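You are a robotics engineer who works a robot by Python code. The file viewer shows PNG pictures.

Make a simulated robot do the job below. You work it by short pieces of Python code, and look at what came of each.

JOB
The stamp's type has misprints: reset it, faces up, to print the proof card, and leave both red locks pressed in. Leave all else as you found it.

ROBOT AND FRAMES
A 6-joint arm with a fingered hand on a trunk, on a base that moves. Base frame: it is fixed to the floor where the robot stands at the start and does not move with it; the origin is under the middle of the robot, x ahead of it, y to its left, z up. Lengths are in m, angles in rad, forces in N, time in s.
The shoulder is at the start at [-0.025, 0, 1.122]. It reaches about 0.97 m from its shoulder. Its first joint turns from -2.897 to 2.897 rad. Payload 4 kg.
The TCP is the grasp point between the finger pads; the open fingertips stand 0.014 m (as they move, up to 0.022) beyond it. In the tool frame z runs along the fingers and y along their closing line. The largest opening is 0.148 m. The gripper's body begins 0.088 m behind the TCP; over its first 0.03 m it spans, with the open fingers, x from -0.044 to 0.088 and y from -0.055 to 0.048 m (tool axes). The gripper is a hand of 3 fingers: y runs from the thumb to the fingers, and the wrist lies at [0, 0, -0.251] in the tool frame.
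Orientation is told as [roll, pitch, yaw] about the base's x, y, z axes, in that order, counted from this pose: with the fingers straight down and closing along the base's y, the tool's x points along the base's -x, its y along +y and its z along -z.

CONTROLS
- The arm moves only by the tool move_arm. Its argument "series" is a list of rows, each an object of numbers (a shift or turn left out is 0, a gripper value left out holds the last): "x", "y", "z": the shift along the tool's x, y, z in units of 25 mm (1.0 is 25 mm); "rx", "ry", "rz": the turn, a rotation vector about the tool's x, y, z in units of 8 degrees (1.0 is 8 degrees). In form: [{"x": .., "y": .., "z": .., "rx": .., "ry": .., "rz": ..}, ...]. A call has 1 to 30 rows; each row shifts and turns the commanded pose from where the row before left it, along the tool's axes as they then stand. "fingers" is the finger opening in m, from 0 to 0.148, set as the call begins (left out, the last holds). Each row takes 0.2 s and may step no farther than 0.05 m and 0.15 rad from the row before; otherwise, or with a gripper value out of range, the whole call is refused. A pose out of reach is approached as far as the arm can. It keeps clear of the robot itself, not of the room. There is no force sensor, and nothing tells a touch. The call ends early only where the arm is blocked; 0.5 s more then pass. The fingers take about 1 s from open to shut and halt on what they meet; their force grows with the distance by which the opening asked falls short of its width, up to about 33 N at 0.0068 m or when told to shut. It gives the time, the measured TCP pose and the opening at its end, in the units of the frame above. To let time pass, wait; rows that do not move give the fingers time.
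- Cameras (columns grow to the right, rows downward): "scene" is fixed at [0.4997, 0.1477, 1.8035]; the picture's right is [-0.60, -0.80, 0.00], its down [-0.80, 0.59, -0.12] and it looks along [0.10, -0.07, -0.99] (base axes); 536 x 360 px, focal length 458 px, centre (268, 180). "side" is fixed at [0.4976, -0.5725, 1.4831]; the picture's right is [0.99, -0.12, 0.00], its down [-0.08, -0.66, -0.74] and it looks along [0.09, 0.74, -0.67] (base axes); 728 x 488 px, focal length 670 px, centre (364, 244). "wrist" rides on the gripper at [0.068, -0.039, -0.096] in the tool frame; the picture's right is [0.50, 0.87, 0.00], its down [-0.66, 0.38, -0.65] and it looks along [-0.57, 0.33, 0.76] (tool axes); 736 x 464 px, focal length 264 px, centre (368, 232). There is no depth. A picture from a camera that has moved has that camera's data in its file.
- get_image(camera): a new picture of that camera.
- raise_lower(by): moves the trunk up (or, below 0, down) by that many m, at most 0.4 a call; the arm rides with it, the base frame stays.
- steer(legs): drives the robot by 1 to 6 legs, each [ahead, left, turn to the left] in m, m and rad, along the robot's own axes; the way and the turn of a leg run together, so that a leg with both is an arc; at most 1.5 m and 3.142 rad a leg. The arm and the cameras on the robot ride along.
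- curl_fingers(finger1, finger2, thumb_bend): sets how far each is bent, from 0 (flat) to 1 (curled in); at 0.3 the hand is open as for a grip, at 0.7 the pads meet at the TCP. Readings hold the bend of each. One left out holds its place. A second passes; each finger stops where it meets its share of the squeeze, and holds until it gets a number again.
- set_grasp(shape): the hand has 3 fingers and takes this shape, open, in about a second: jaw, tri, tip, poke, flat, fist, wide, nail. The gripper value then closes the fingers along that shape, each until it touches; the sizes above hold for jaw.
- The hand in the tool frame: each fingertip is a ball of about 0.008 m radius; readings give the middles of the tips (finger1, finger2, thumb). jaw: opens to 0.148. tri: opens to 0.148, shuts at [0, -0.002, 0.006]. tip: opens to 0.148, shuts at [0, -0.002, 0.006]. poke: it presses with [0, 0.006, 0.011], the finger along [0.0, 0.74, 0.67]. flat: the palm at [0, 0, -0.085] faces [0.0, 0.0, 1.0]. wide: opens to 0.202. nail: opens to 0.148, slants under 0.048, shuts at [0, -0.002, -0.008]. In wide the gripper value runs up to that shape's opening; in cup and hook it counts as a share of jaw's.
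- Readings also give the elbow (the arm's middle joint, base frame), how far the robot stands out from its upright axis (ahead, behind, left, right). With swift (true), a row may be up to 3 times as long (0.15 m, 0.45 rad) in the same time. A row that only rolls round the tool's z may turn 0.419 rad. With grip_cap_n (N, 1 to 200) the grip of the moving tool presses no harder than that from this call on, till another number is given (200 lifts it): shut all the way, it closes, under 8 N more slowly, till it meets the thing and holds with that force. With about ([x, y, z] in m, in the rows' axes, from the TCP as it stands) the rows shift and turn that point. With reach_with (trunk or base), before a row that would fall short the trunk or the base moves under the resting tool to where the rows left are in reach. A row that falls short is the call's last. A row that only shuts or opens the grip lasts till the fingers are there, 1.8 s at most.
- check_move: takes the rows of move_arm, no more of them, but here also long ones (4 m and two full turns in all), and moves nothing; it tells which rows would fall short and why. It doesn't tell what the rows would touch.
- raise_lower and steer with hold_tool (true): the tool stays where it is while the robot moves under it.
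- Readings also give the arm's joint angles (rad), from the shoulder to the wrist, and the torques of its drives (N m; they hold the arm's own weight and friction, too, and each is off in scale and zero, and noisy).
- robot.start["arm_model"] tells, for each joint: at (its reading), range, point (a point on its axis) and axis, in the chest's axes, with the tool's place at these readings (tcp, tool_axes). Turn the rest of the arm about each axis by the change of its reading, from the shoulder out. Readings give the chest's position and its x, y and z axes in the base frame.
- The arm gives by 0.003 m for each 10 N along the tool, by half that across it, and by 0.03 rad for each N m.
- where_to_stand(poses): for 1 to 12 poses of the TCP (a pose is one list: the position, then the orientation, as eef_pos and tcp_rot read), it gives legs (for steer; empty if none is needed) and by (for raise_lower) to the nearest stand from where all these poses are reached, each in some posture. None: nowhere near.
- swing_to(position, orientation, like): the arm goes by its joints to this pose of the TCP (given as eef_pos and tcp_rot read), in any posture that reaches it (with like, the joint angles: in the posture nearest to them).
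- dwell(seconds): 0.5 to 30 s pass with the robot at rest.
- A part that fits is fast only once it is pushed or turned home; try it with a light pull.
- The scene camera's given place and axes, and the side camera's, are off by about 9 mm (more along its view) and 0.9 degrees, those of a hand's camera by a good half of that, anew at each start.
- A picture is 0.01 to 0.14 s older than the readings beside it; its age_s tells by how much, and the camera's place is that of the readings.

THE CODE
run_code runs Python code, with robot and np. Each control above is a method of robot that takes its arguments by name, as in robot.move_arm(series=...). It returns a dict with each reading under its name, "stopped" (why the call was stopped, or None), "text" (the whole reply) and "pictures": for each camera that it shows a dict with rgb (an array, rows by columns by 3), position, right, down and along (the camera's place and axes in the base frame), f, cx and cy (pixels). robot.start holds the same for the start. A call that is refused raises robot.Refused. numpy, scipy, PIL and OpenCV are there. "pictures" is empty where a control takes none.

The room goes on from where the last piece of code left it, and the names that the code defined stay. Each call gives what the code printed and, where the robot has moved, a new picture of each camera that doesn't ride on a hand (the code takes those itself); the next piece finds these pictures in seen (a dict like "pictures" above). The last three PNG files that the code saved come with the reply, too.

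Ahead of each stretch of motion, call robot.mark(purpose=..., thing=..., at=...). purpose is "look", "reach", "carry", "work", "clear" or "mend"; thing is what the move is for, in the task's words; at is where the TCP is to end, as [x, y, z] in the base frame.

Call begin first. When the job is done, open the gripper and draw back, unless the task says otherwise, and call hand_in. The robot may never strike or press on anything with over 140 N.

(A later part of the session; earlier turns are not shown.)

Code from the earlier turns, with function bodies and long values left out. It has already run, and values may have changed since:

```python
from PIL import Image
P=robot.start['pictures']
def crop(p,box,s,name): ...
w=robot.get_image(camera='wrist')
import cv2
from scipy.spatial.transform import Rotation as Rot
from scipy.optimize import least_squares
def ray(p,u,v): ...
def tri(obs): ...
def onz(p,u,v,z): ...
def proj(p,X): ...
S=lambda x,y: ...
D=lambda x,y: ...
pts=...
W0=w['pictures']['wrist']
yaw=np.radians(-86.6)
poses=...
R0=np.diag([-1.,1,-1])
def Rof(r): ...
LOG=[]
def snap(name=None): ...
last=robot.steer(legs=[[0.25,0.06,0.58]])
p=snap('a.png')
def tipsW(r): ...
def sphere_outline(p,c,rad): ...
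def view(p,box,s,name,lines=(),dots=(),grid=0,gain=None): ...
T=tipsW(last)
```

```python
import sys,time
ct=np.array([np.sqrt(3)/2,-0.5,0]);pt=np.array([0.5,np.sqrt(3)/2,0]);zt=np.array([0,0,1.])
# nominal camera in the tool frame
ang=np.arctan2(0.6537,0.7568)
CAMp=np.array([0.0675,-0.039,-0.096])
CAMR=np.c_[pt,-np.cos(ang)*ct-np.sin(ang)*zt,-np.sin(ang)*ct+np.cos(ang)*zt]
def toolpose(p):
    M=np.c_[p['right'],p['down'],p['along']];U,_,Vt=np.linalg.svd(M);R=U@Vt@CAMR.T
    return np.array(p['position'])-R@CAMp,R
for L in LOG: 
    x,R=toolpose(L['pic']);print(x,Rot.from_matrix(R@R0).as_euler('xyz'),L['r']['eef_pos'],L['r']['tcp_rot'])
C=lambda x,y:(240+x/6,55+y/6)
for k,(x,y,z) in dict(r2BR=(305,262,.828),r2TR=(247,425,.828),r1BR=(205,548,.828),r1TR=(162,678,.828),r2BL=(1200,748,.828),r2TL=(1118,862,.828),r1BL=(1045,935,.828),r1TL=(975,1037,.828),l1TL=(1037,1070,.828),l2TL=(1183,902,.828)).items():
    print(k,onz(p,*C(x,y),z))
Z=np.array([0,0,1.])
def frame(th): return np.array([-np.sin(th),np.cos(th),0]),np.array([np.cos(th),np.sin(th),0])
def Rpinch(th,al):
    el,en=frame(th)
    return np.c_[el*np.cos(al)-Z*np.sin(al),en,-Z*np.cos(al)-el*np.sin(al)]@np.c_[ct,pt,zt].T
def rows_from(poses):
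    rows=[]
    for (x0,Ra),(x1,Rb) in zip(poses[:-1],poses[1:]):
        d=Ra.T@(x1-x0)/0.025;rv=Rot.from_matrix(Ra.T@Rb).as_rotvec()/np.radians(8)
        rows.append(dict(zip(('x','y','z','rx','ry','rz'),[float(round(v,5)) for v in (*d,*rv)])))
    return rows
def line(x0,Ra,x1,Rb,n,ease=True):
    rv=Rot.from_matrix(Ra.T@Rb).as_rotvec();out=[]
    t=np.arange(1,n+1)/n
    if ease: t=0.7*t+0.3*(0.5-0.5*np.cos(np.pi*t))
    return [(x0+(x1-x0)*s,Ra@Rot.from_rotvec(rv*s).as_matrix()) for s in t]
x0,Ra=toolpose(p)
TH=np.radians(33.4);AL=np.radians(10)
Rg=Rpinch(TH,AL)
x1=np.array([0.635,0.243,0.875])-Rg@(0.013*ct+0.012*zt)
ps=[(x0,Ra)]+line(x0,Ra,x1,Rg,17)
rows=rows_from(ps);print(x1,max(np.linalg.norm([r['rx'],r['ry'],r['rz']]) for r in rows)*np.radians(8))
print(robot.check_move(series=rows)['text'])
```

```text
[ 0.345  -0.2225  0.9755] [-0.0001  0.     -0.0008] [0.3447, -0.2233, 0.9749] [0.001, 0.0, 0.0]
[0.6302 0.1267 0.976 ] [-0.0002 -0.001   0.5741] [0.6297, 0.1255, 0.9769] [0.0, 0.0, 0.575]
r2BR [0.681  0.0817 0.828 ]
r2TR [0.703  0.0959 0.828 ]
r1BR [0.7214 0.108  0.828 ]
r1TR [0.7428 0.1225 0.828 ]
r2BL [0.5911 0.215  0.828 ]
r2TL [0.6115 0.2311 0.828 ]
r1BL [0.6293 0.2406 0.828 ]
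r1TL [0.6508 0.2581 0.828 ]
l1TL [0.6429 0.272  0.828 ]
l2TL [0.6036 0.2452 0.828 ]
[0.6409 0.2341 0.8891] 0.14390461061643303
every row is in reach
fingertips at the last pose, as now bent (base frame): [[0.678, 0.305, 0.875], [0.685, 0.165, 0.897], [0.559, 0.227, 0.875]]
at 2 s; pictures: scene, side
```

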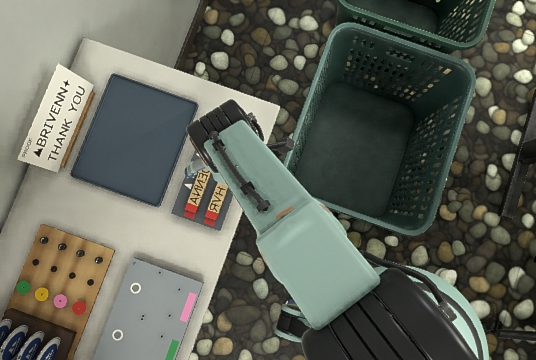

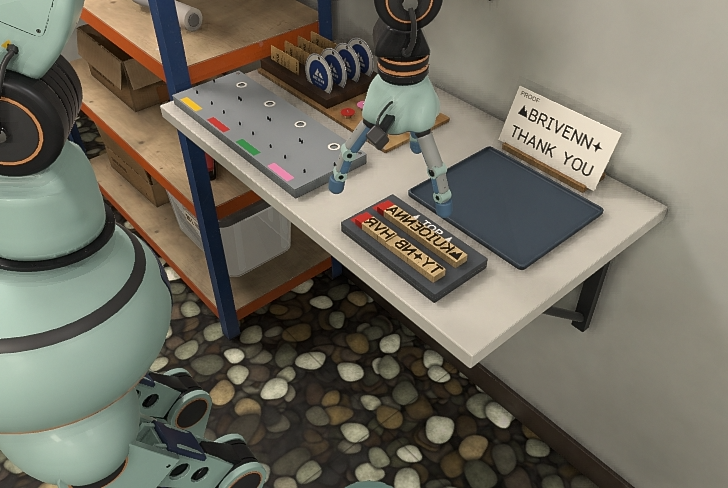

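```python
x1=np.array([0.637,0.246,0.882])-Rg@(0.013*ct+0.012*zt)
ps=[(x0,Ra)]+line(x0,Ra,x1,Rg,17)
robot.mark(purpose='reach',thing='red lock of the top row',at=x1.tolist())
last=robot.move_arm(series=rows_from(ps))
CMD=[x1.copy(),Rg.copy()]
print(last['text'])
p=snap('a.png')
x,R=toolpose(p);print(x-x1,Rot.from_matrix(R@Rg.T).as_rotvec())
```

```text
time_s: 6.1
eef_pos: [0.6436, 0.2384, 0.8955]
tcp_rot: [0.081, -0.154, -1.517]
gripper_width: 0.1481
shape: jaw
bend: [0.3, 0.3, 0.3]
fingertips: [[0.0709, 0.0406, 0.0066], [-0.0717, 0.0404, 0.0058], [-0.0006, -0.0816, 0.0053]]
joint angles: [0.211, 0.445, 0.0, 2.002, -0.276, 0.548, 0.543]
joint torques: [1.25, -15.73, -0.41, -4.45, -0.03, -0.17, -0.01]
elbow: [0.4175, 0.2065, 1.4135]
joints allow a turn about the tool's z of: [2.443, -3.491]
trunk travel left (down, up): [-0.272, 0.045]
robot x, y, heading: [0.2162, 0.1246, 0.573]
stands out: [0.499, 0.28, 0.364, 0.26]
chest position: [0.1727, 0.0967, 1.1264]
chest axes: [[0.8314, 0.5389, -0.1356], [-0.5439, 0.8391, 0.0], [0.1138, 0.0738, 0.9908]]
[-0.0006  0.0013 -0.0011] [-0.0029  0.0066 -0.0001]
at 6 s; pictures: scene, side, a.png
```

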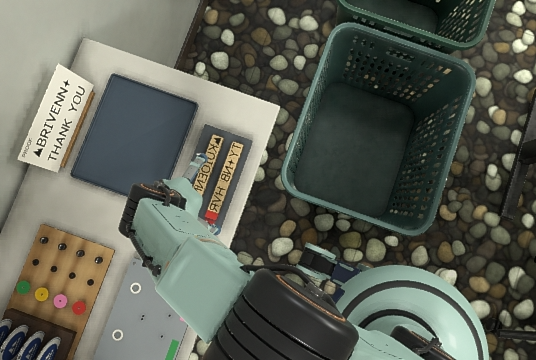

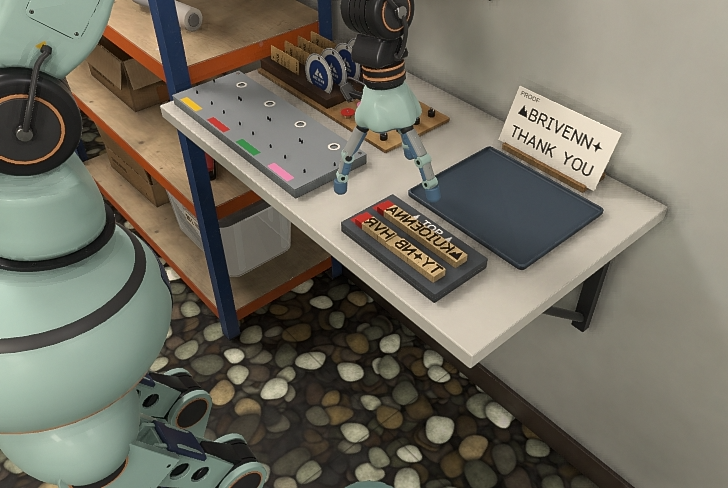

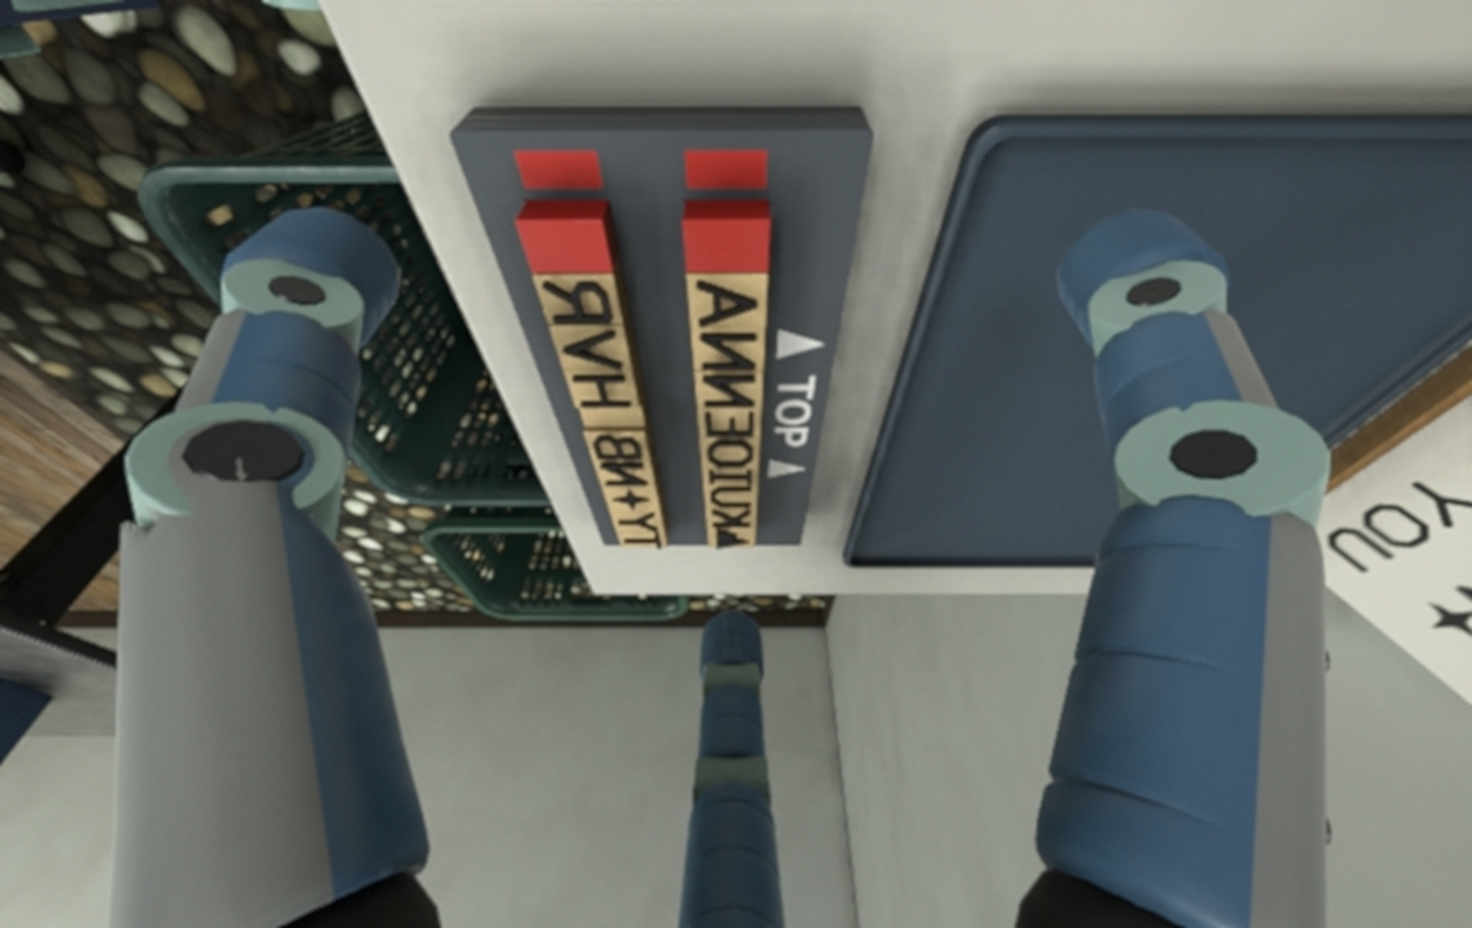

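```python
view(p,(220,45,445,165),7,'b.png',gain=0.7)
last=robot.curl_fingers(finger1=0.6,thumb_bend=0.6)
print(last['text'])
def pinch(r):
    t=np.array(r['fingertips']);m=(t[0]+t[2])/2
    return 'sep %.4f  c %.4f p %.4f z %.4f dc %.4f dz %.4f'%((t[0]-t[2])@pt,m@ct,m@pt,m[2],(t[0]-t[2])@ct,(t[0]-t[2])[2])
print(pinch(last))
p=snap()
x,R=toolpose(p);print(x-x1,Rot.from_matrix(R@Rg.T).as_rotvec())
T=x+np.array(last['fingertips'])@R.T
view(p,(180,30,560,330),4,'a.png',lines=[sphere_outline(p,t,0.008) for t in T])
```

```text
time_s: 7.4
eef_pos: [0.6437, 0.2382, 0.8956]
tcp_rot: [0.082, -0.153, -1.515]
gripper_width: 0.0373
shape: fingers
bend: [0.58, 0.3, 0.6]
fingertips: [[0.0251, 0.0151, 0.0082], [-0.0717, 0.0404, 0.0058], [0.0005, -0.0309, 0.0089]]
joint angles: [0.211, 0.445, 0.0, 2.002, -0.276, 0.546, 0.538]
joint torques: [1.08, -15.76, -0.32, -4.46, -0.11, -0.18, 0.02]
elbow: [0.4138, 0.2062, 1.4151]
trunk travel left (down, up): [-0.272, 0.045]
robot x, y, heading: [0.2162, 0.1246, 0.573]
stands out: [0.479, 0.28, 0.364, 0.26]
chest position: [0.1726, 0.0966, 1.1264]
chest axes: [[0.8314, 0.5389, -0.1355], [-0.5439, 0.8391, 0.0], [0.1137, 0.0737, 0.9908]]
sep 0.0521  c 0.0150 p -0.0004 z 0.0086 dc -0.0017 dz -0.0007
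[-0.0011  0.0001 -0.0005] [-0.0017  0.0052  0.0026]
at 7 s; pictures: scene, side, b.png, a.png
```

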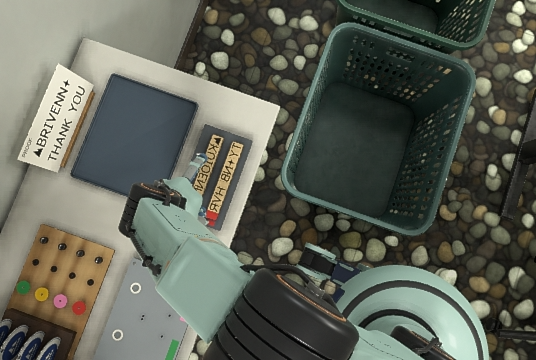

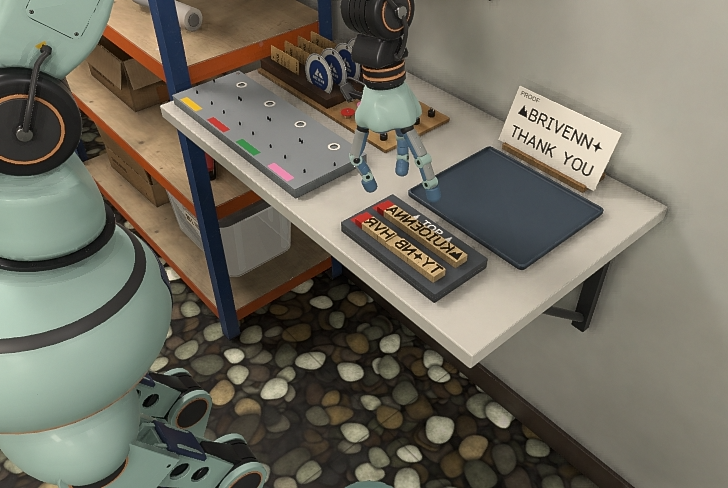

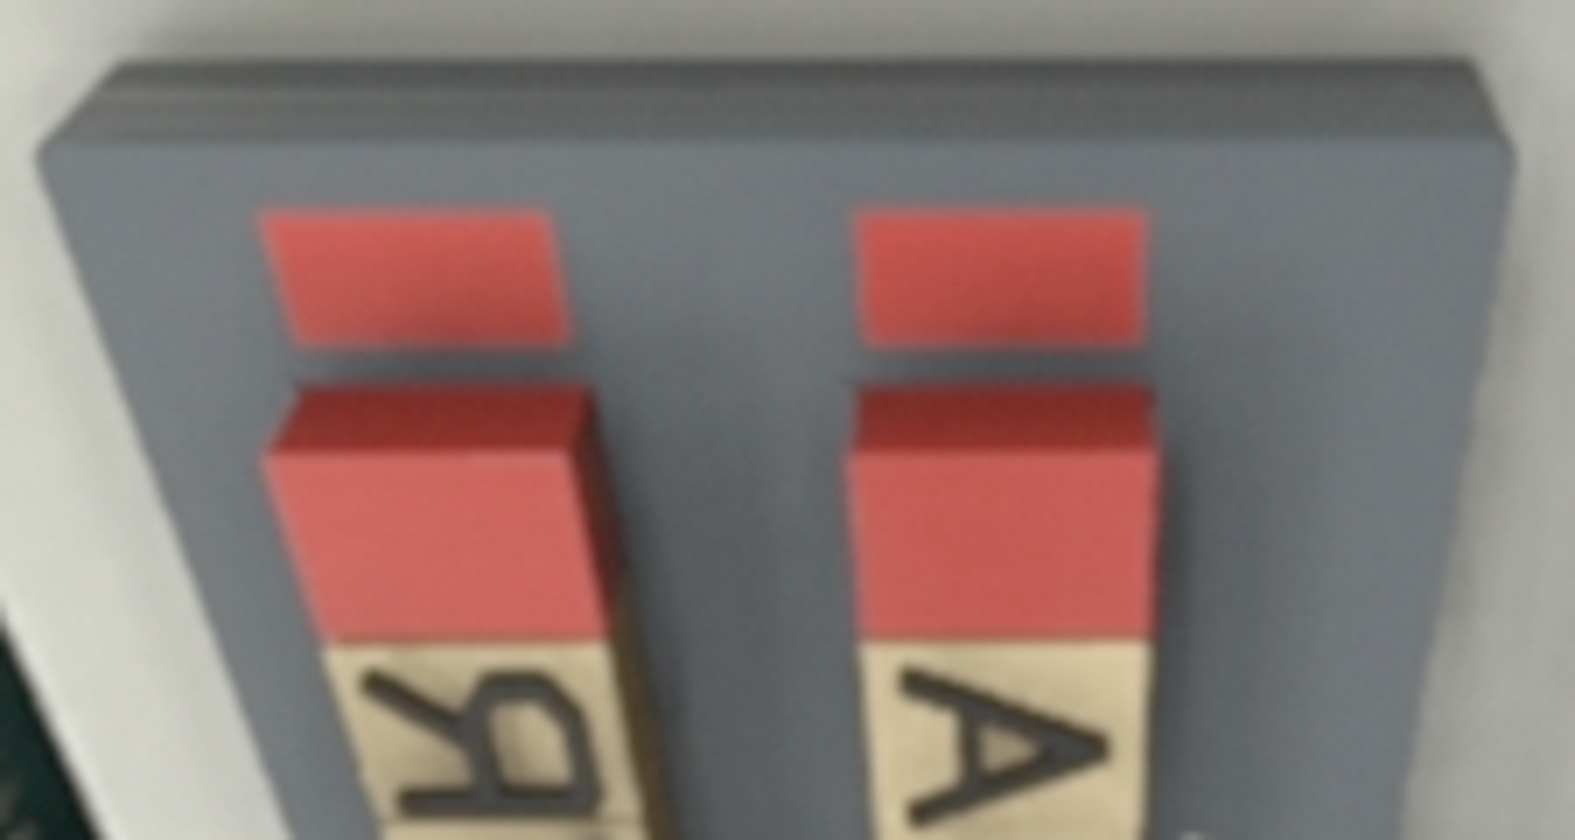

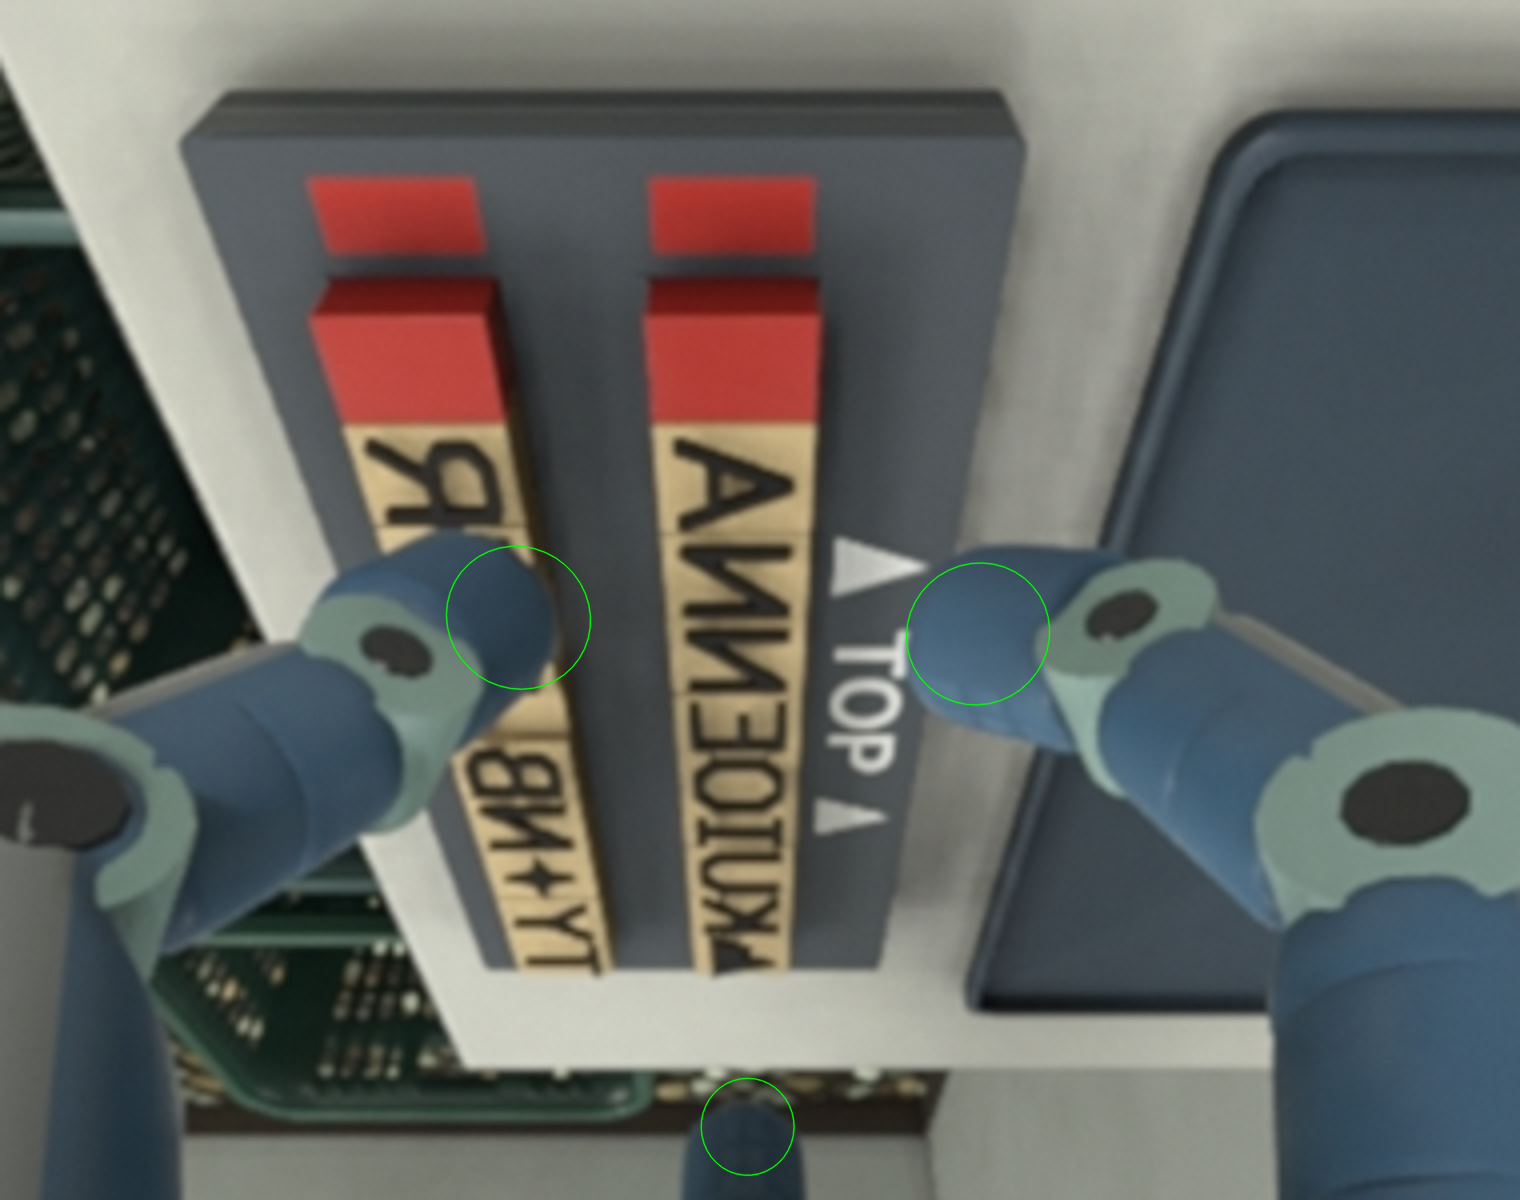

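```python
from scipy.ndimage import map_coordinates,gaussian_filter
# stamp model in its own frame (l,n,z), z=0 at the base's top, l=0 at the locks' outer face
G=dict(x=0.6150,y=0.2395,z=0.820,th=TH,lL=0.02,lR=-0.188,nB=-0.045,nT=0.065,hb=0.016,d=0.046,w=0.024,h=0.012,lk=0.016,lr=-0.174,pa=0.0035,pb=0.0145,pw=0.024)
GK=list(G)
def s2w(X,g=None):
    g=g or G;el,en=frame(g['th']);return np.array([g['x'],g['y'],g['z']])+np.asarray(X,float)@np.array([el,en,Z])
def w2s(X,g=None):
    g=g or G;el,en=frame(g['th']);return (np.asarray(X)-np.array([g['x'],g['y'],g['z']]))@np.array([el,en,Z]).T
def mp(g):
    m={}
    for a,l in (('L',g['lL']),('R',g['lR'])):
        for b,n in (('B',g['nB']),('T',g['nT'])):
            m['b'+b+a]=(l,n,0);m['f'+b+a]=(l,n,-g['hb'])
    for r,nc in (('1',g['d']/2),('2',-g['d']/2)):
        for b,s in (('B',-1),('T',1)):
            n=nc+s*g['w']/2
            m['k'+r+b+'L']=(0,n,g['h']);m['k'+r+b+'0']=(0,n,0);m['k'+r+b+'R']=(-g['lk'],n,g['h']);m['r'+r+b+'R']=(g['lr'],n,g['h']);m['r'+r+b+'0']=(g['lr'],n,0);m['k'+r+b+'1']=(-g['lk'],n,0)
            m['p'+r+b+'L']=(g['pb'],nc+s*g['pw']/2,0);m['p'+r+b+'R']=(g['pa'],nc+s*g['pw']/2,0)
    return m
def cam_apply(p,dx,dr):
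    M=np.c_[p['right'],p['down'],p['along']];U,_,Vt=np.linalg.svd(M);M=U@Vt
    q=dict(p);q['position']=np.array(p['position'])+M@dx;M=M@Rot.from_rotvec(dr).as_matrix()
    q['right'],q['down'],q['along']=M.T;return q
B7=lambda x,y:(220+x/7,45+y/7)
OB=[]
for k,v in dict(bBL=(37,152),bTL=(1517,150),fBL=(120,62),fTL=(1473,57),p2BL=(258,210),p2TL=(549,209),p2TR=(571,347),p2BR=(297,348),p1BL=(853,209),p1TL=(1147,208),p1TR=(1144,346),p1BR=(862,347),
  k2BL=(264,455),k2TL=(567,451),k2TR=(607,640),k2BR=(325,643),k1BL=(846,452),k1TL=(1161,451),k1TR=(1152,638),k1BR=(862,640),k2B0=(303,386),k2T0=(590,384),k1B0=(860,386),k1T0=(1151,384)).items(): OB.append((2,k,B7(*v)))
OB+=[(2,'bBR',(302,272.5)),(2,'bTR',(400.5,272))]
for k,v in dict(r2BR=(305,262),r2TR=(247,425),r1BR=(205,548),r1TR=(162,678),k2BR=(1200,748),k2TR=(1118,862),k1BR=(1045,935),k1TR=(975,1037),k1TL=(1037,1070),k2TL=(1183,902),bBR=(228,75),fBR=(268,52),bTR=(42,716),bTL=(1025,1140),bBL=(1385,745),fBL=(1352,690),p2BL=(1308,800),p1BL=(1150,975),p2TL=(1230,890),p1TL=(1085,1052)).items(): OB.append((1,k,C(*v)))
for k,n in dict(bTL='base TL',bTR='base TR',bBR='base BR',bBL='base BL',r1TR='r1 TR',r1BR='r1 BR',r2TR='r2 TR',r2BR='r2 BR',k1TR='r1 TL',k1BR='r1 BL',k2TR='r2 TL',k2BR='r2 BL',k1TL='lock1 TL',k1BL='lock1 BL',k2TL='lock2 TL',k2BL='lock2 BL').items():
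    OB.append(('scene',k,pts[n][0][1:]));OB.append(('side',k,pts[n][1][1:]))
OB+=[('side','fBR',D(730,862)[1:]),('side','fBL',D(78,352)[1:]),('side','r2B0',D(727,722)[1:]),('side','r1B0',D(880,617)[1:])]
def unpack(v):
    g=dict(zip(GK,v[:len(GK)]));o=len(GK);mw=v[o:o+6];cams={'scene':cam_apply(P['scene'],v[o+6:o+9],v[o+9:o+12]),'side':cam_apply(P['side'],v[o+12:o+15],v[o+15:o+18])}
    for j,i in enumerate((1,2)):
        e=v[o+18+6*j:o+24+6*j];cams[i]=cam_apply(cam_apply(LOG[i]['pic'],e[:3],e[3:]),mw[:3],mw[3:])
    return g,mw,cams
sig=np.r_[[.003]*3,[.006]*3,([.006,.006,.012]+[.011]*3)*2,([.0005]*3+[.002]*3)*2]
def res(v):
    g,mw,cams=unpack(v);m=mp(g)
    return np.r_[np.concatenate([(proj(cams[c],s2w(m[k],g))[0]-uv)/0.4 for c,k,uv in OB]),v[len(GK):]/sig]
s=least_squares(res,np.r_[[G[k] for k in GK],np.zeros(30)],x_scale=0.001)
G,MW,cams=unpack(s.x);sd=np.sqrt(np.diag(np.linalg.inv(s.jac.T@s.jac)))
print({k:(round(G[k],4),round(sd[i],4)) for i,k in enumerate(GK)});print(MW,sd[len(GK):len(GK)+6]);print(s.x[len(GK)+6:]);print(np.sqrt(np.mean(s.fun**2)))
```

```text
{'x': (np.float64(0.609), np.float64(0.0008)), 'y': (np.float64(0.245), np.float64(0.0008)), 'z': (np.float64(0.8188), np.float64(0.0033)), 'th': (np.float64(0.587), np.float64(0.0044)), 'lL': (np.float64(0.0173), np.float64(0.0002)), 'lR': (np.float64(-0.1915), np.float64(0.0014)), 'nB': (np.float64(-0.0494), np.float64(0.0004)), 'nT': (np.float64(0.0615), np.float64(0.0005)), 'hb': (np.float64(0.0193), np.float64(0.0004)), 'd': (np.float64(0.046), np.float64(0.0004)), 'w': (np.float64(0.0243), np.float64(0.0002)), 'h': (np.float64(0.0116), np.float64(0.0002)), 'lk': (np.float64(0.016), np.float64(0.0002)), 'lr': (np.float64(-0.1742), np.float64(0.0013)), 'pa': (np.float64(0.0031), np.float64(0.0001)),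 'pb': (np.float64(0.0133), np.float64(0.0002)), 'pw': (np.float64(0.0225), np.float64(0.0002))}
[ 0.0009 -0.0015  0.002   0.0061  0.0043  0.0045] [0.0009 0.0023 0.0021 0.0023 0.0036 0.0036]
[-0.0006  0.0035 -0.0054 -0.0104  0.0013  0.      0.0026 -0.007  -0.0195  0.0013 -0.0035  0.0059 -0.     -0.0003  0.0003  0.0021  0.      0.0008  0.
  0.0003 -0.0002 -0.0014  0.0004 -0.0003]
0.9575111237340823
at 7 s; pictures: none, as the robot has not moved
```

```python
def wc(p): return cam_apply(p,MW[:3],MW[3:])
def tipcam(tips):
    # corrected camera in the tool frame
    q=dict(position=CAMp,right=CAMR[:,0],down=CAMR[:,1],along=CAMR[:,2],f=263.8,cx=368.,cy=232.)
    return wc(q)
q=tipcam(None)
nom=np.array([[0.071,0.041,0.006],[-0.071,0.041,0.006],[0,-0.082,0.006]])
ims=[]
for box in [(100,90,220,190),(305,280,425,380),(510,90,630,190)]:
    ims.append(view(LOG[0]['pic'] if box[0]==305 else LOG[1]['pic'],box,5,None,lines=[sphere_outline(q,t,0.008) for t in nom],gain=0.8))
Image.fromarray(np.hstack(ims)).save('a.png')
view(LOG[3]['pic'],(230,140,510,260),6,'b.png',lines=[sphere_outline(q,np.array(t),0.008) for t in last['fingertips']],gain=0.8)
T=toolpose(p)[0]+np.array(last['fingertips'])@toolpose(p)[1].T
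view(seen['side'],(335,115,455,215),10,'c.png',lines=[sphere_outline(cams['side'],t,0.008) for t in T],gain=0.8)
```

```text
at 7 s; pictures: a.png, b.png, c.png
```

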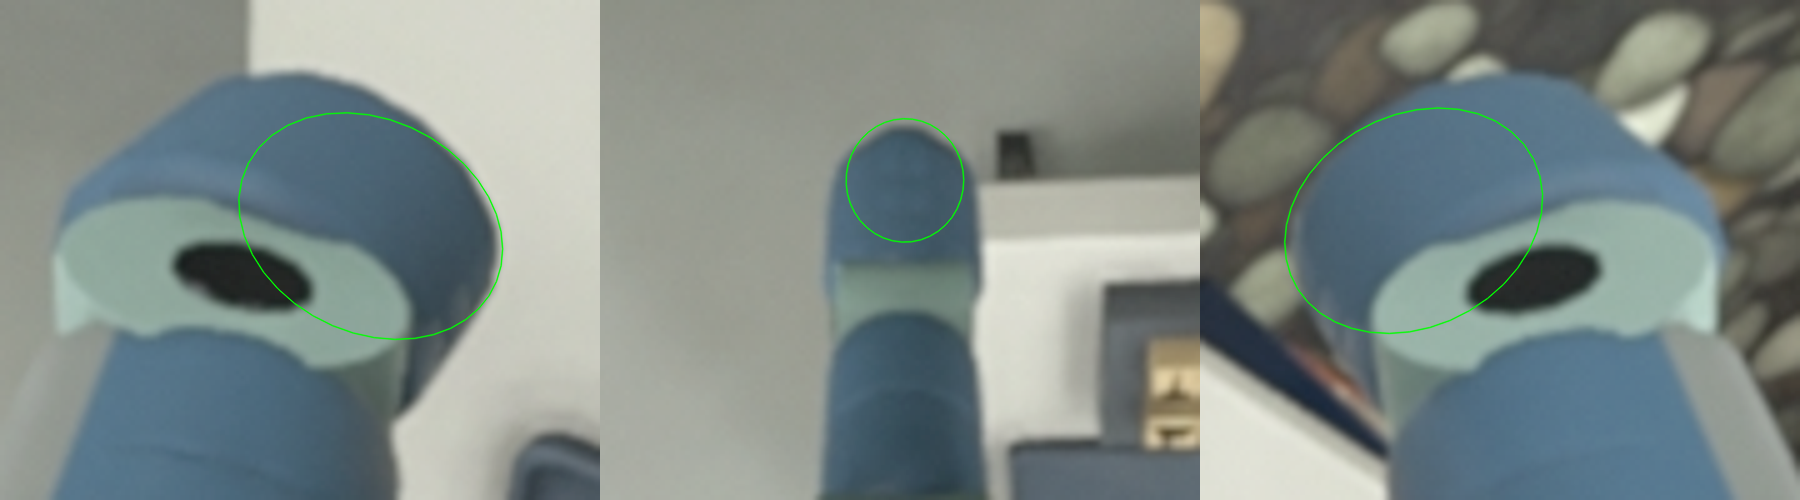

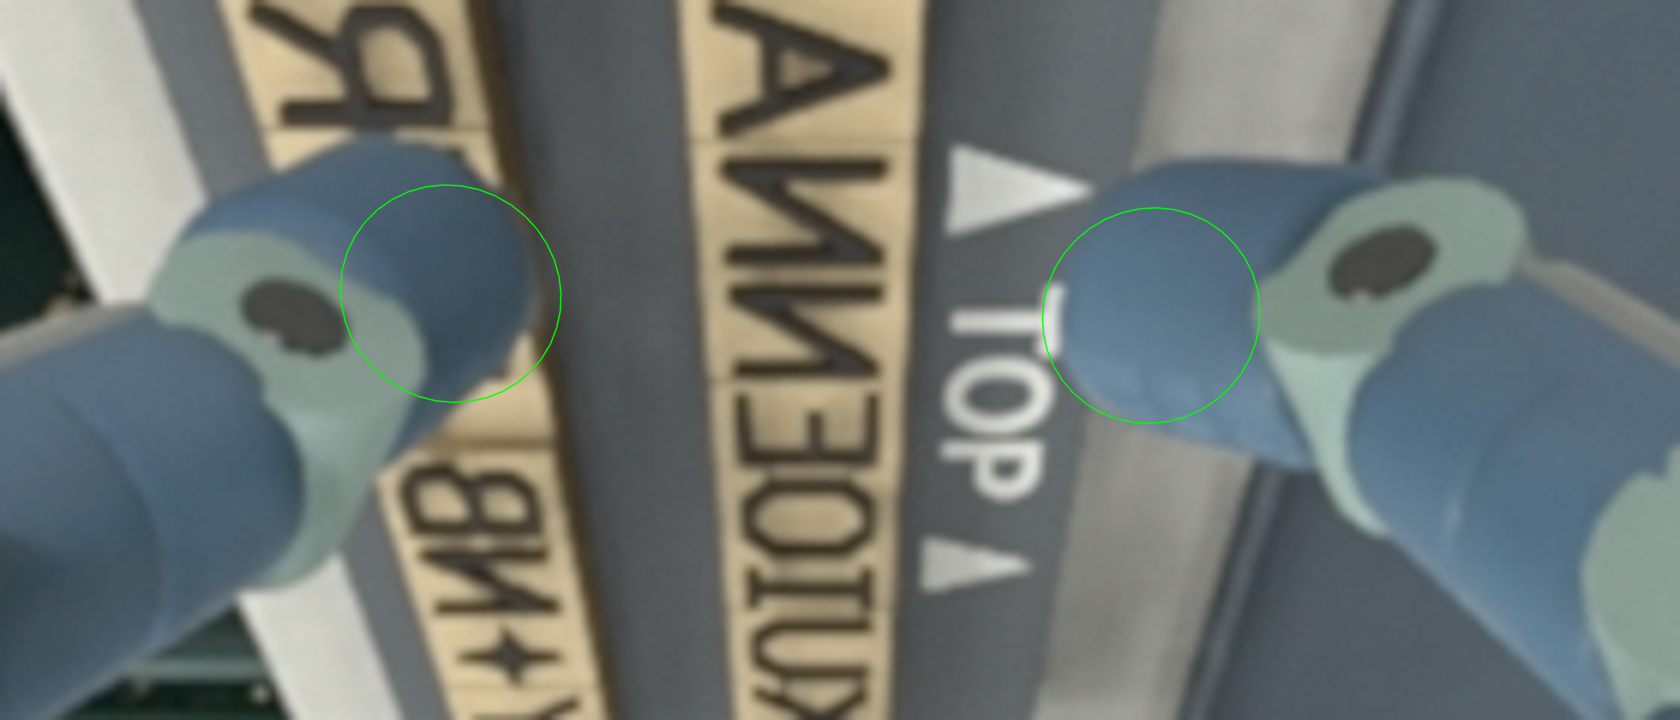

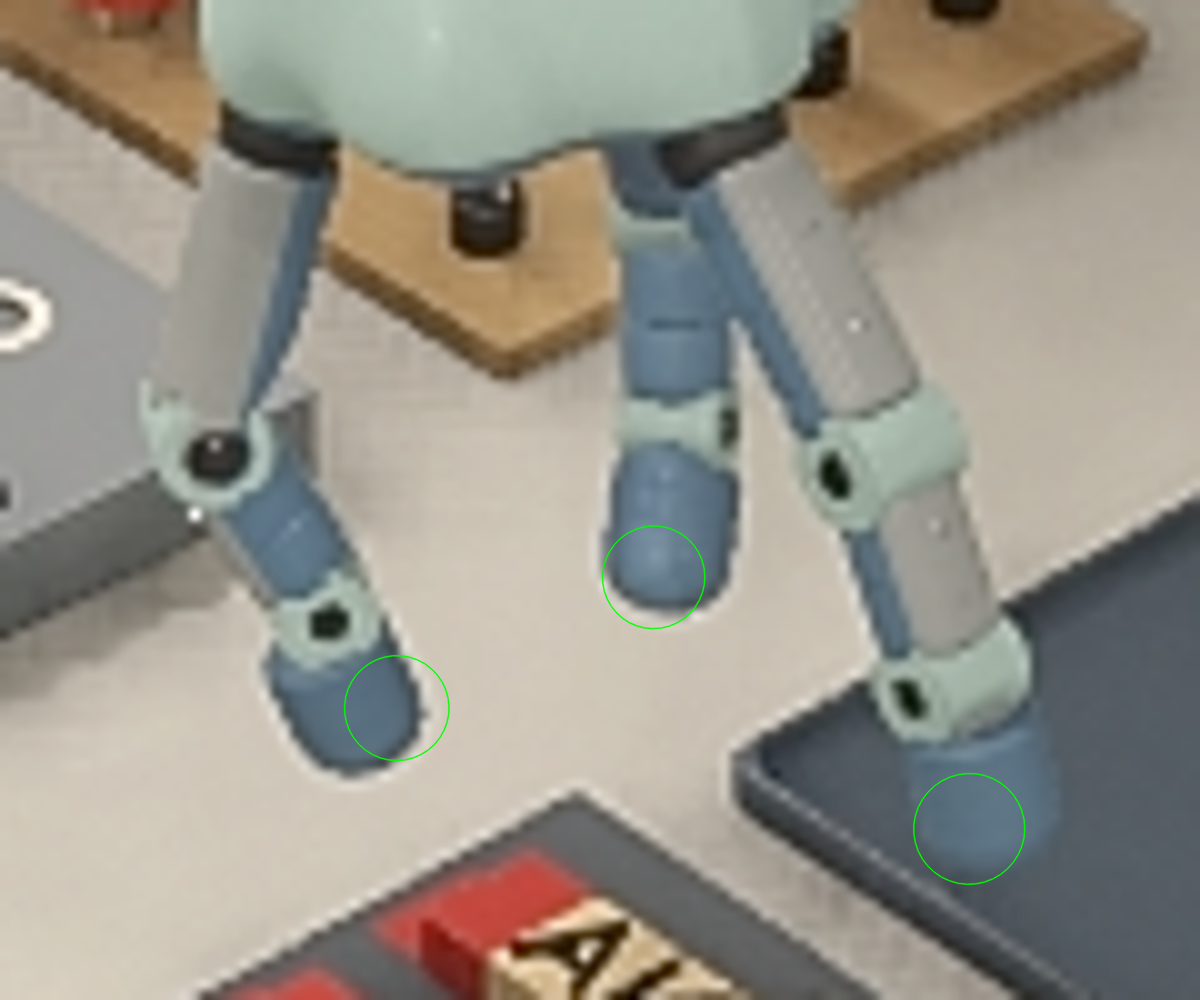

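```python
def disc(u,v,which,off=0.010):
    rad=np.array([0,-1.,0]) if which=='t' else np.array([np.sqrt(3)/2,.5,0])
    lat=np.array([1.,0,0]) if which=='t' else np.array([.5,-np.sqrt(3)/2,0])
    o,d=ray(q,u,v);s=(off-o@lat)/(d@lat);x=o+s*d;return np.array([x@rad,x[2]])
for off in (0.008,0.010,0.012):
    print(off)
    for nm,a,b,wh in [('open t',(122.5,225.5),(148.6,145.2),'t'),('open f',(606.5,227),(576.6,145.8),'f'),('0.6 t',(195.5,228.8),(278.8,192.8),'t'),('0.6 f',(531.3,230.5),(460.5,183.7),'f')]:
        A=disc(*a,wh,off);B=disc(*b,wh,off);print(nm,A,B,np.linalg.norm(A-B).round(4))
```

```text
0.008
open t [ 0.067 -0.047] [ 0.0789 -0.0161] 0.0331
open f [ 0.0673 -0.0485] [ 0.0784 -0.017 ] 0.0334
0.6 t [ 0.0547 -0.0408] [ 0.0401 -0.0119] 0.0324
0.6 f [ 0.0544 -0.042 ] [ 0.0448 -0.01  ] 0.0334
0.01
open t [ 0.0661 -0.0486] [ 0.0775 -0.0187] 0.032
open f [ 0.0663 -0.05  ] [ 0.0771 -0.0196] 0.0323
0.6 t [ 0.0541 -0.0426] [ 0.04   -0.0146] 0.0313
0.6 f [ 0.0539 -0.0437] [ 0.0446 -0.0129] 0.0323
0.012
open t [ 0.0651 -0.0501] [ 0.0762 -0.0213] 0.0309
open f [ 0.0654 -0.0515] [ 0.0758 -0.0222] 0.0311
0.6 t [ 0.0536 -0.0444] [ 0.0399 -0.0174] 0.0302
0.6 f [ 0.0534 -0.0455] [ 0.0444 -0.0157] 0.0311
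at 7 s; pictures: none, as the robot has not moved
```

```python
def s_cam(p,g=None):
    # camera expressed in the stamp frame
    g=g or G;el,en=frame(g['th']);A=np.array([el,en,Z]);q=dict(p)
    q['position']=w2s(p['position'],g)
    for k in('right','down','along'): q[k]=A@np.array(p[k])
    return q
def cam_move(q,v):
    # shift and turn in the (left-handed) stamp frame
    r=dict(q);r['position']=q['position']+v[:3];M=Rot.from_rotvec(v[3:6]).as_matrix()
    for k in('right','down','along'): r[k]=M@q[k]
    return r
def chans(p):
    if '_ch' not in p:
        a=p['rgb'].astype(float)
        p['_ch']={k:gaussian_filter(v,0.6) for k,v in dict(Y=a.mean(2),RG=a[...,0]-a[...,1],RB=a[...,0]-a[...,2],G=a[...,1],R=a[...,0]).items()}
    return p['_ch']
def finger_mask(p,kind):
    m=np.zeros((464,736),np.uint8)
    if kind=='open': polys=[[(105,100),(205,100),(205,170),(180,240),(225,464),(50,464),(55,210)],[(522,100),(620,100),(672,220),(670,464),(500,464),(540,250)],[(343,300),(388,300),(398,464),(335,464)]]
    else: polys=[[(250,175),(295,158),(335,165),(345,200),(285,245),(228,275),(235,464),(20,464),(60,230),(170,200)],[(385,170),(420,158),(490,165),(560,200),(670,230),(720,464),(490,464),(492,268),(440,225),(385,210)],[(343,300),(388,300),(398,464),(335,464)]]
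    for pl in polys: cv2.fillPoly(m,[np.array(pl,np.int32)],1)
    return m
def find_edge(p,cam,A,B,ch,inside,sign,rng=3.,step=2.5,trim=2.,mask=None,minG=4):
    # sign=+1: the channel is higher on the side of the 3D point 'inside'
    A=np.array(A,float);B=np.array(B,float)
    ts=np.linspace(0,1,400);X=A+np.outer(ts,B-A);ok=(X-cam['position'])@cam['along']>0.02
    if ok.sum()<2: return np.zeros((0,2))
    U=proj(cam,X[ok]);ok=(U[:,0]>8)&(U[:,0]<728)&(U[:,1]>6)&(U[:,1]<456);U=U[ok]
    if len(U)<2: return np.zeros((0,2))
    a,b=U[0],U[-1];L=np.linalg.norm(b-a)
    if L<2*trim+1: return np.zeros((0,2))
    t=(b-a)/L;nn=np.array([-t[1],t[0]])
    if (proj(cam,np.array(inside,float))[0]-a)@nn<0: nn=-nn
    ss=np.linspace(trim,L-trim,max(2,int((L-2*trim)/step)+1));off=np.arange(-rng-1,rng+1.01,0.25);out=[]
    im=chans(p)[ch]
    for s_ in ss:
        c=a+t*s_
        if mask is not None and mask[int(c[1]),int(c[0])]: continue
        Q=c+np.outer(off,nn);v=map_coordinates(im,[Q[:,1]-.5,Q[:,0]-.5],order=3,mode='nearest',prefilter=False)
        gr=sign*(v[4:]-v[:-4]);i=np.argmax(gr)
        if i==0 or i==len(gr)-1 or gr[i]<minG: continue
        d=0.5*(gr[i-1]-gr[i+1])/(gr[i-1]-2*gr[i]+gr[i+1]);out.append(c+nn*(off[i+2]+0.25*d))
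    return np.array(out).reshape(-1,2)
def line_res(cam,A,B,U):
    o=cam['position'];N=np.cross(np.array(A)-o,np.array(B)-o)
    a,b,c=N@cam['right'],N@cam['down'],N@cam['along']
    return (a*(U[:,0]-cam['cx'])+b*(U[:,1]-cam['cy'])+c*cam['f'])/np.hypot(a,b)
def segs(g,full=False):
    m=mp(g);cen=(-0.08,0,0);S_={}
    S_['front']=(m['bBL'],m['bBR'],'Y',cen,-1);S_['back']=(m['bTL'],m['bTR'],'Y',cen,-1)
    S_['right']=(m['bBR'],m['bTR'],'RB',cen,-1) if False else (m['bBR'],m['bTR'],'Y',cen,-1)
    for r in '12':
        c=np.mean([m['p'+r+k] for k in('BL','TR')],0)
        for a,b in (('BL','TL'),('TL','TR'),('TR','BR'),('BR','BL')): S_['p'+r+a+b]=(m['p'+r+a],m['p'+r+b],'RG',c,1)
    if 'ta' in g:
        for k in 'ab':
            l=g['t'+k];V=[(l+g['tw'],g['tn0'],0),(l,g['tn1'],0),(l-g['tw'],g['tn0'],0)];c=np.mean(V,0)
            for i in range(3): S_['t'+k+str(i)]=(V[i],V[(i+1)%3],'Y',c,1)
    if full:
        for r in '12':
            c=np.mean([m['k'+r+k] for k in('BL','TR')],0)
            S_['k'+r+'R']=(m['k'+r+'BR'],m['k'+r+'TR'],'G',c,-1)
            S_['k'+r+'L']=(m['k'+r+'BL'],m['k'+r+'TL'],'R',c,1)
            S_['k'+r+'B']=(m['k'+r+'BL'],m['k'+r+'BR'],'R',c,1)
            S_['k'+r+'T']=(m['k'+r+'TL'],m['k'+r+'TR'],'R',c,1)
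            S_['k'+r+'0']=(m['k'+r+'B0'],m['k'+r+'T0'],'RG',(-0.01,c[1],0),1)
            S_['r'+r+'B']=(m['k'+r+'BR'],m['r'+r+'BR'],'R',c,1)
            S_['r'+r+'T']=(m['k'+r+'TR'],m['r'+r+'TR'],'R',c,1)
    return S_
def row_mask(cam,m):
    for nc in (G['d']/2,-G['d']/2):
        V=np.array([(l,nc+s*0.0135,z) for l in(0.001,G['lr']-0.001) for s in(-1,1) for z in(0,G['h']+0.001)])
        V[:,0]=np.minimum(V[:,0],cam['position'][0]+0.02)
        cv2.fillConvexPoly(m,cv2.convexHull(np.round(proj(cam,V)).astype(np.int32)),1)
    return m
def collect(p,cam,S_,kind,rng,extra=None):
    fm=finger_mask(p,kind)
    if extra is not None: fm=fm|extra
    rm=row_mask(cam,fm.copy());E={}
    for k,(A,B,ch,ins,sg) in S_.items():
        U=find_edge(p,cam,A,B,ch,ins,sg,rng=rng,mask=fm if k[0] in'kp' or k[:2] in('r1','r2') else rm,step=4 if k in('front','back') else 2.5)
        if len(U)>1:E[k]=U
    return E
def locate(p,kind='pinch',extra=None,cam0=None,verbose=True):
    c0=cam0 or s_cam(wc(p));v=np.zeros(6);S_=segs(G)
    for rng in (6,3,2):
        E=collect(p,cam_move(c0,v),S_,kind,rng,extra)
        f=lambda v:np.r_[np.concatenate([line_res(cam_move(c0,v),S_[k][0],S_[k][1],U) for k,U in E.items()])/0.3,v[:3]/0.002,v[3:]/0.002]
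        s=least_squares(f,v,x_scale=0.001,loss='soft_l1');v=s.x
    if verbose: print('locate',np.round(v*1000,2),'n',len(s.fun)-6,'med px %.2f'%(0.3*np.median(abs(s.fun[:-6]))),'sd',np.round(np.sqrt(np.diag(np.linalg.inv(s.jac.T@s.jac)))*1000,2))
    return cam_move(c0,v)
c3=locate(LOG[3]['pic'])
A4=lambda x,y:(180+x/4,30+y/4)
tr=np.array([onz(c3,*A4(*u),0) for u in [(838,537),(930,567),(832,597),(817,797),(888,817),(815,836)]]);print(tr)
G.update(ta=tr[1,0],tb=tr[4,0],tw=(tr[0,0]-tr[2,0])/2,tn0=tr[[0,2,3,5],1].mean(),tn1=tr[[1,4],1].mean())
c3=locate(LOG[3]['pic'])
view(LOG[3]['pic'],(180,30,560,330),4,'a.png',lines=[proj(c3,np.array(s[:2])) for s in segs(G,True).values()],dots=np.vstack(list(collect(LOG[3]['pic'],c3,segs(G,True),'pinch',2).values())))
```

```text
locate [ 0.34  0.92 -1.72 -0.59  4.45 -0.83] n 180 med px 0.28 sd [0.1  0.24 0.13 1.43 0.66 0.55]
[[-0.0443  0.0405  0.    ]
 [-0.0508  0.0574  0.    ]
 [-0.0576  0.0402  0.    ]
 [-0.1152  0.0402  0.    ]
 [-0.1224  0.057   0.    ]
 [-0.1296  0.0404  0.    ]]
locate [ 0.33  0.95 -1.72 -0.76  4.41 -0.85] n 201 med px 0.27 sd [0.1  0.23 0.13 1.34 0.66 0.52]
at 7 s; pictures: a.png
```

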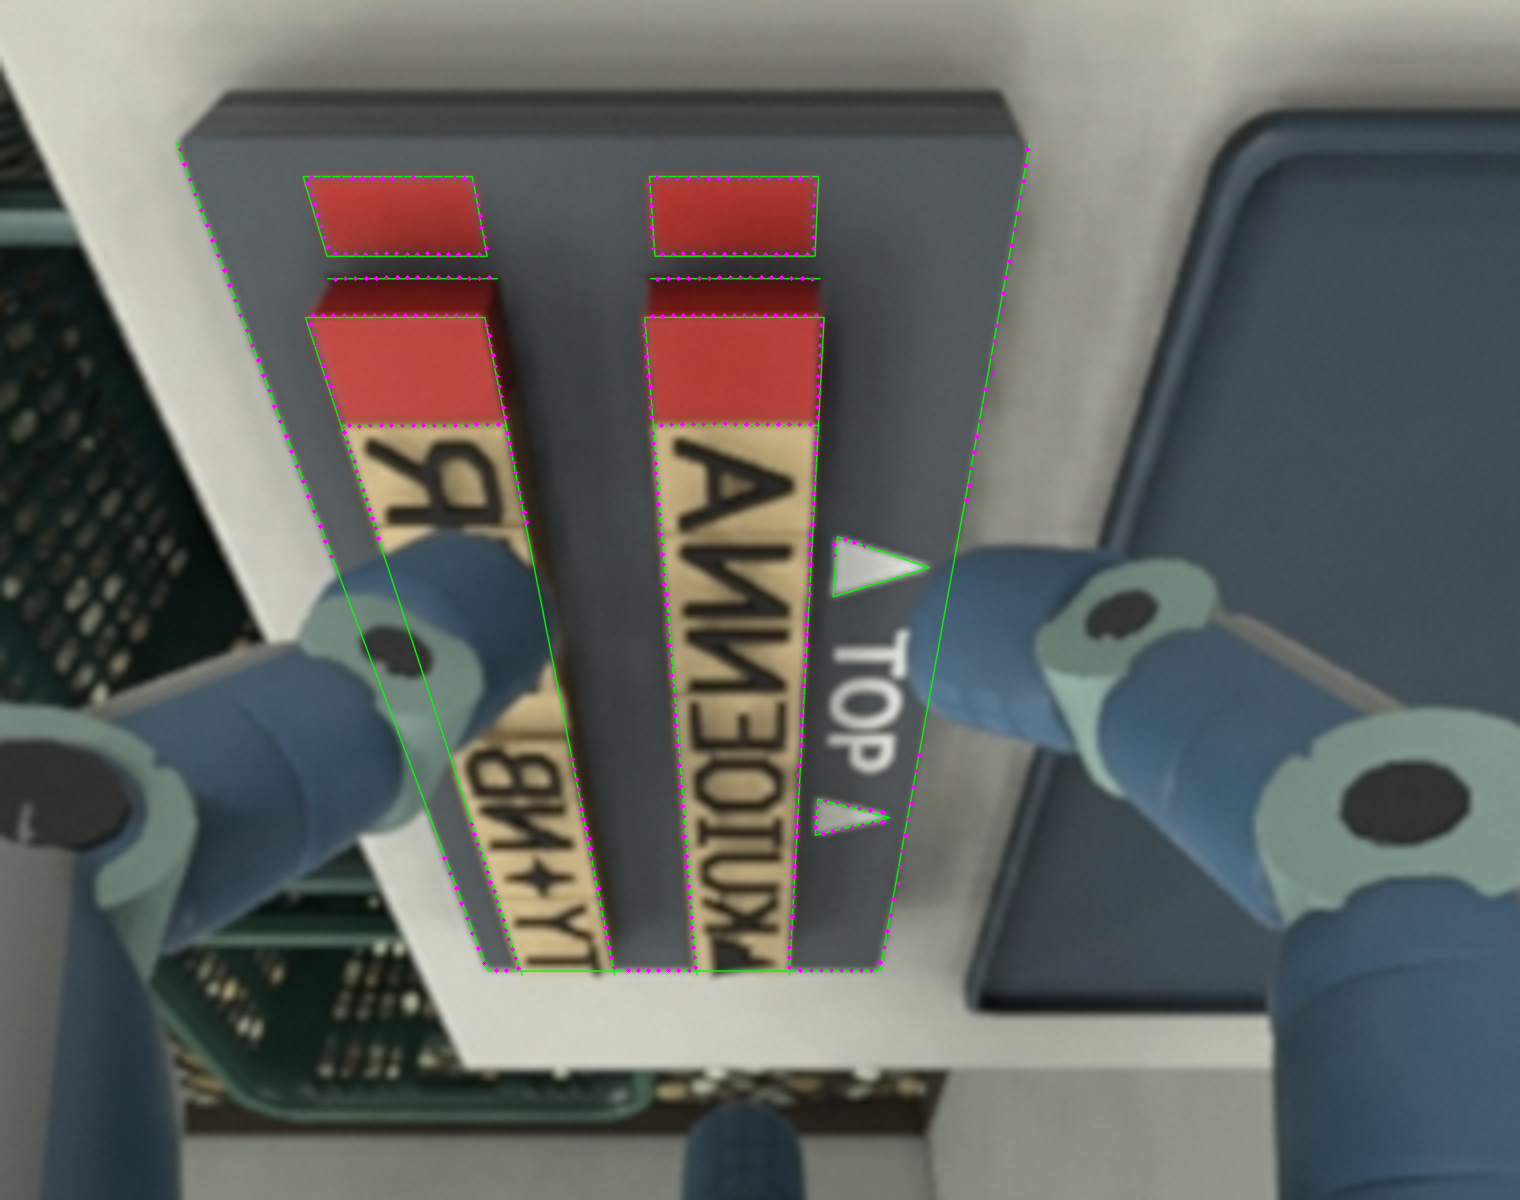

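```python
def BA(items,verbose=True):
    # items: (log index, finger mask kind, full model?, extra mask)
    global G,MW
    keys=[k for k in G if k not in('hb','lL','lr')];n=len(keys)
    v=np.r_[[G[k] for k in keys],MW,np.zeros(6*len(items))]
    def un(v):
        g=dict(G);g.update(zip(keys,v[:n]));mw=v[n:n+6];cs=[]
        for j,it in enumerate(items):
            e=v[n+6+6*j:n+12+6*j];cs.append(s_cam(cam_apply(cam_apply(LOG[it[0]]['pic'],e[:3],e[3:]),mw[:3],mw[3:]),g))
        return g,mw,cs
    for rng in (4,2):
        g,mw,cs=un(v);Es=[collect(LOG[it[0]]['pic'],c,segs(g,it[2]),it[1],rng,it[3] if len(it)>3 else None) for it,c in zip(items,cs)]
        def f(v):
            g,mw,cs=un(v);S_=segs(g,True);r=[]
            for c,E in zip(cs,Es):
                for k,U in E.items(): r.append(line_res(c,S_[k][0],S_[k][1],U)/(0.12*np.sqrt(len(U))))
            r.append((mw-MW0)/MWs);r.append(v[n+6:]/np.tile([.0006]*3+[.002]*3,len(items)));r.append([(g['d']-0.046)/0.0002])
            return np.concatenate(r)
        s=least_squares(f,v,x_scale=0.001);v=s.x
    G,MW,cs=un(v);sd=np.sqrt(np.diag(np.linalg.inv(s.jac.T@s.jac)))
    if verbose:
        print(' '.join('%s=%.2f(%.2f)'%(k,G[k]*1000,sd[i]*1000) for i,k in enumerate(keys)));print('MW',MW*1000,sd[n:n+6]*1000);print(v[n+6:].reshape(-1,6)*1000,'cost',2*s.cost)
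    return cs
MW0=np.array([0.0009,-0.0015,0.002,0.006,0.0,0.0]);MWs=np.array([.002,.0015,.0015,.005,.005,.005])
ITEMS=[(1,'open',True),(2,'open',True),(3,'pinch',True)]
cs=BA(ITEMS)
def tool_s(c):
    # tool origin and axes in the stamp frame, from the located camera
    q=tipcam(None);Mt=np.c_[q['right'],q['down'],q['along']];Ms=np.c_[c['right'],c['down'],c['along']]
    R=Ms@Mt.T;return c['position']-R@q['position'],R
PP=0.0118*ct+0.008*zt
for c in cs[1:]:
    x,R=tool_s(c);print('pinch point',x+R@PP,'pinch dir',R@pt,'z',R@zt)
# mid-plane of the two fingers as seen
q=tipcam(None)
for nm,uv,dep in [('open DIP',(362.6,145.5),None),('open tips',(364,138),None),('0.6 PIP',(363.4,229.6),None),('0.6 tips',(362.75,188),None),('f2',(365.7,325),None)]:
    o,d=ray(q,*uv);zz={'open DIP':-0.019,'open tips':0.006,'0.6 PIP':-0.043,'0.6 tips':0.008,'f2':0.0}[nm];X=o+d*(zz-o[2])/d[2];print(nm,'p',round(X@pt*1000,2),'c',round(X@ct*1000,1))
```

```text
x=608.36(0.63) y=243.77(0.60) z=817.81(1.70) th=592.16(4.65) lR=-191.63(0.73) nB=-51.08(0.20) nT=62.37(0.25) d=46.32(0.18) w=24.65(0.10) h=12.09(0.08) lk=16.28(0.08) pa=3.19(0.04) pb=13.08(0.06) pw=22.61(0.10) ta=-51.34(0.21) tb=-122.73(0.48) tw=6.70(0.09) tn0=40.51(0.16) tn1=60.24(0.38)
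MW [ 1.615  -0.8504  2.7106 11.9342  2.0791 -3.1249] [0.8473 1.1886 1.1658 1.3365 3.4834 3.2895]
[[ 0.0021 -1.1458  1.1866  1.168   1.0407  2.6577]
 [-0.4018  0.7394 -0.5151 -0.9114 -0.6307 -1.6814]
 [ 0.4707  0.5089 -0.5597  0.6887 -0.076  -1.4729]] cost 935.0515212033304
pinch point [-0.0133  0.0247  0.0682] pinch dir [-0.0088  0.9999 -0.0089] z [-0.1733 -0.0102 -0.9848]
pinch point [-0.0137  0.0246  0.0685] pinch dir [-0.0057  1.     -0.0065] z [-0.1715 -0.0074 -0.9852]
open DIP p 0.11 c 46.8
open tips p 0.17 c 39.6
0.6 PIP p 0.58 c 35.1
0.6 tips p -0.55 c 16.7
f2 p 0.62 c -82.1
at 7 s; pictures: none, as the robot has not moved
```

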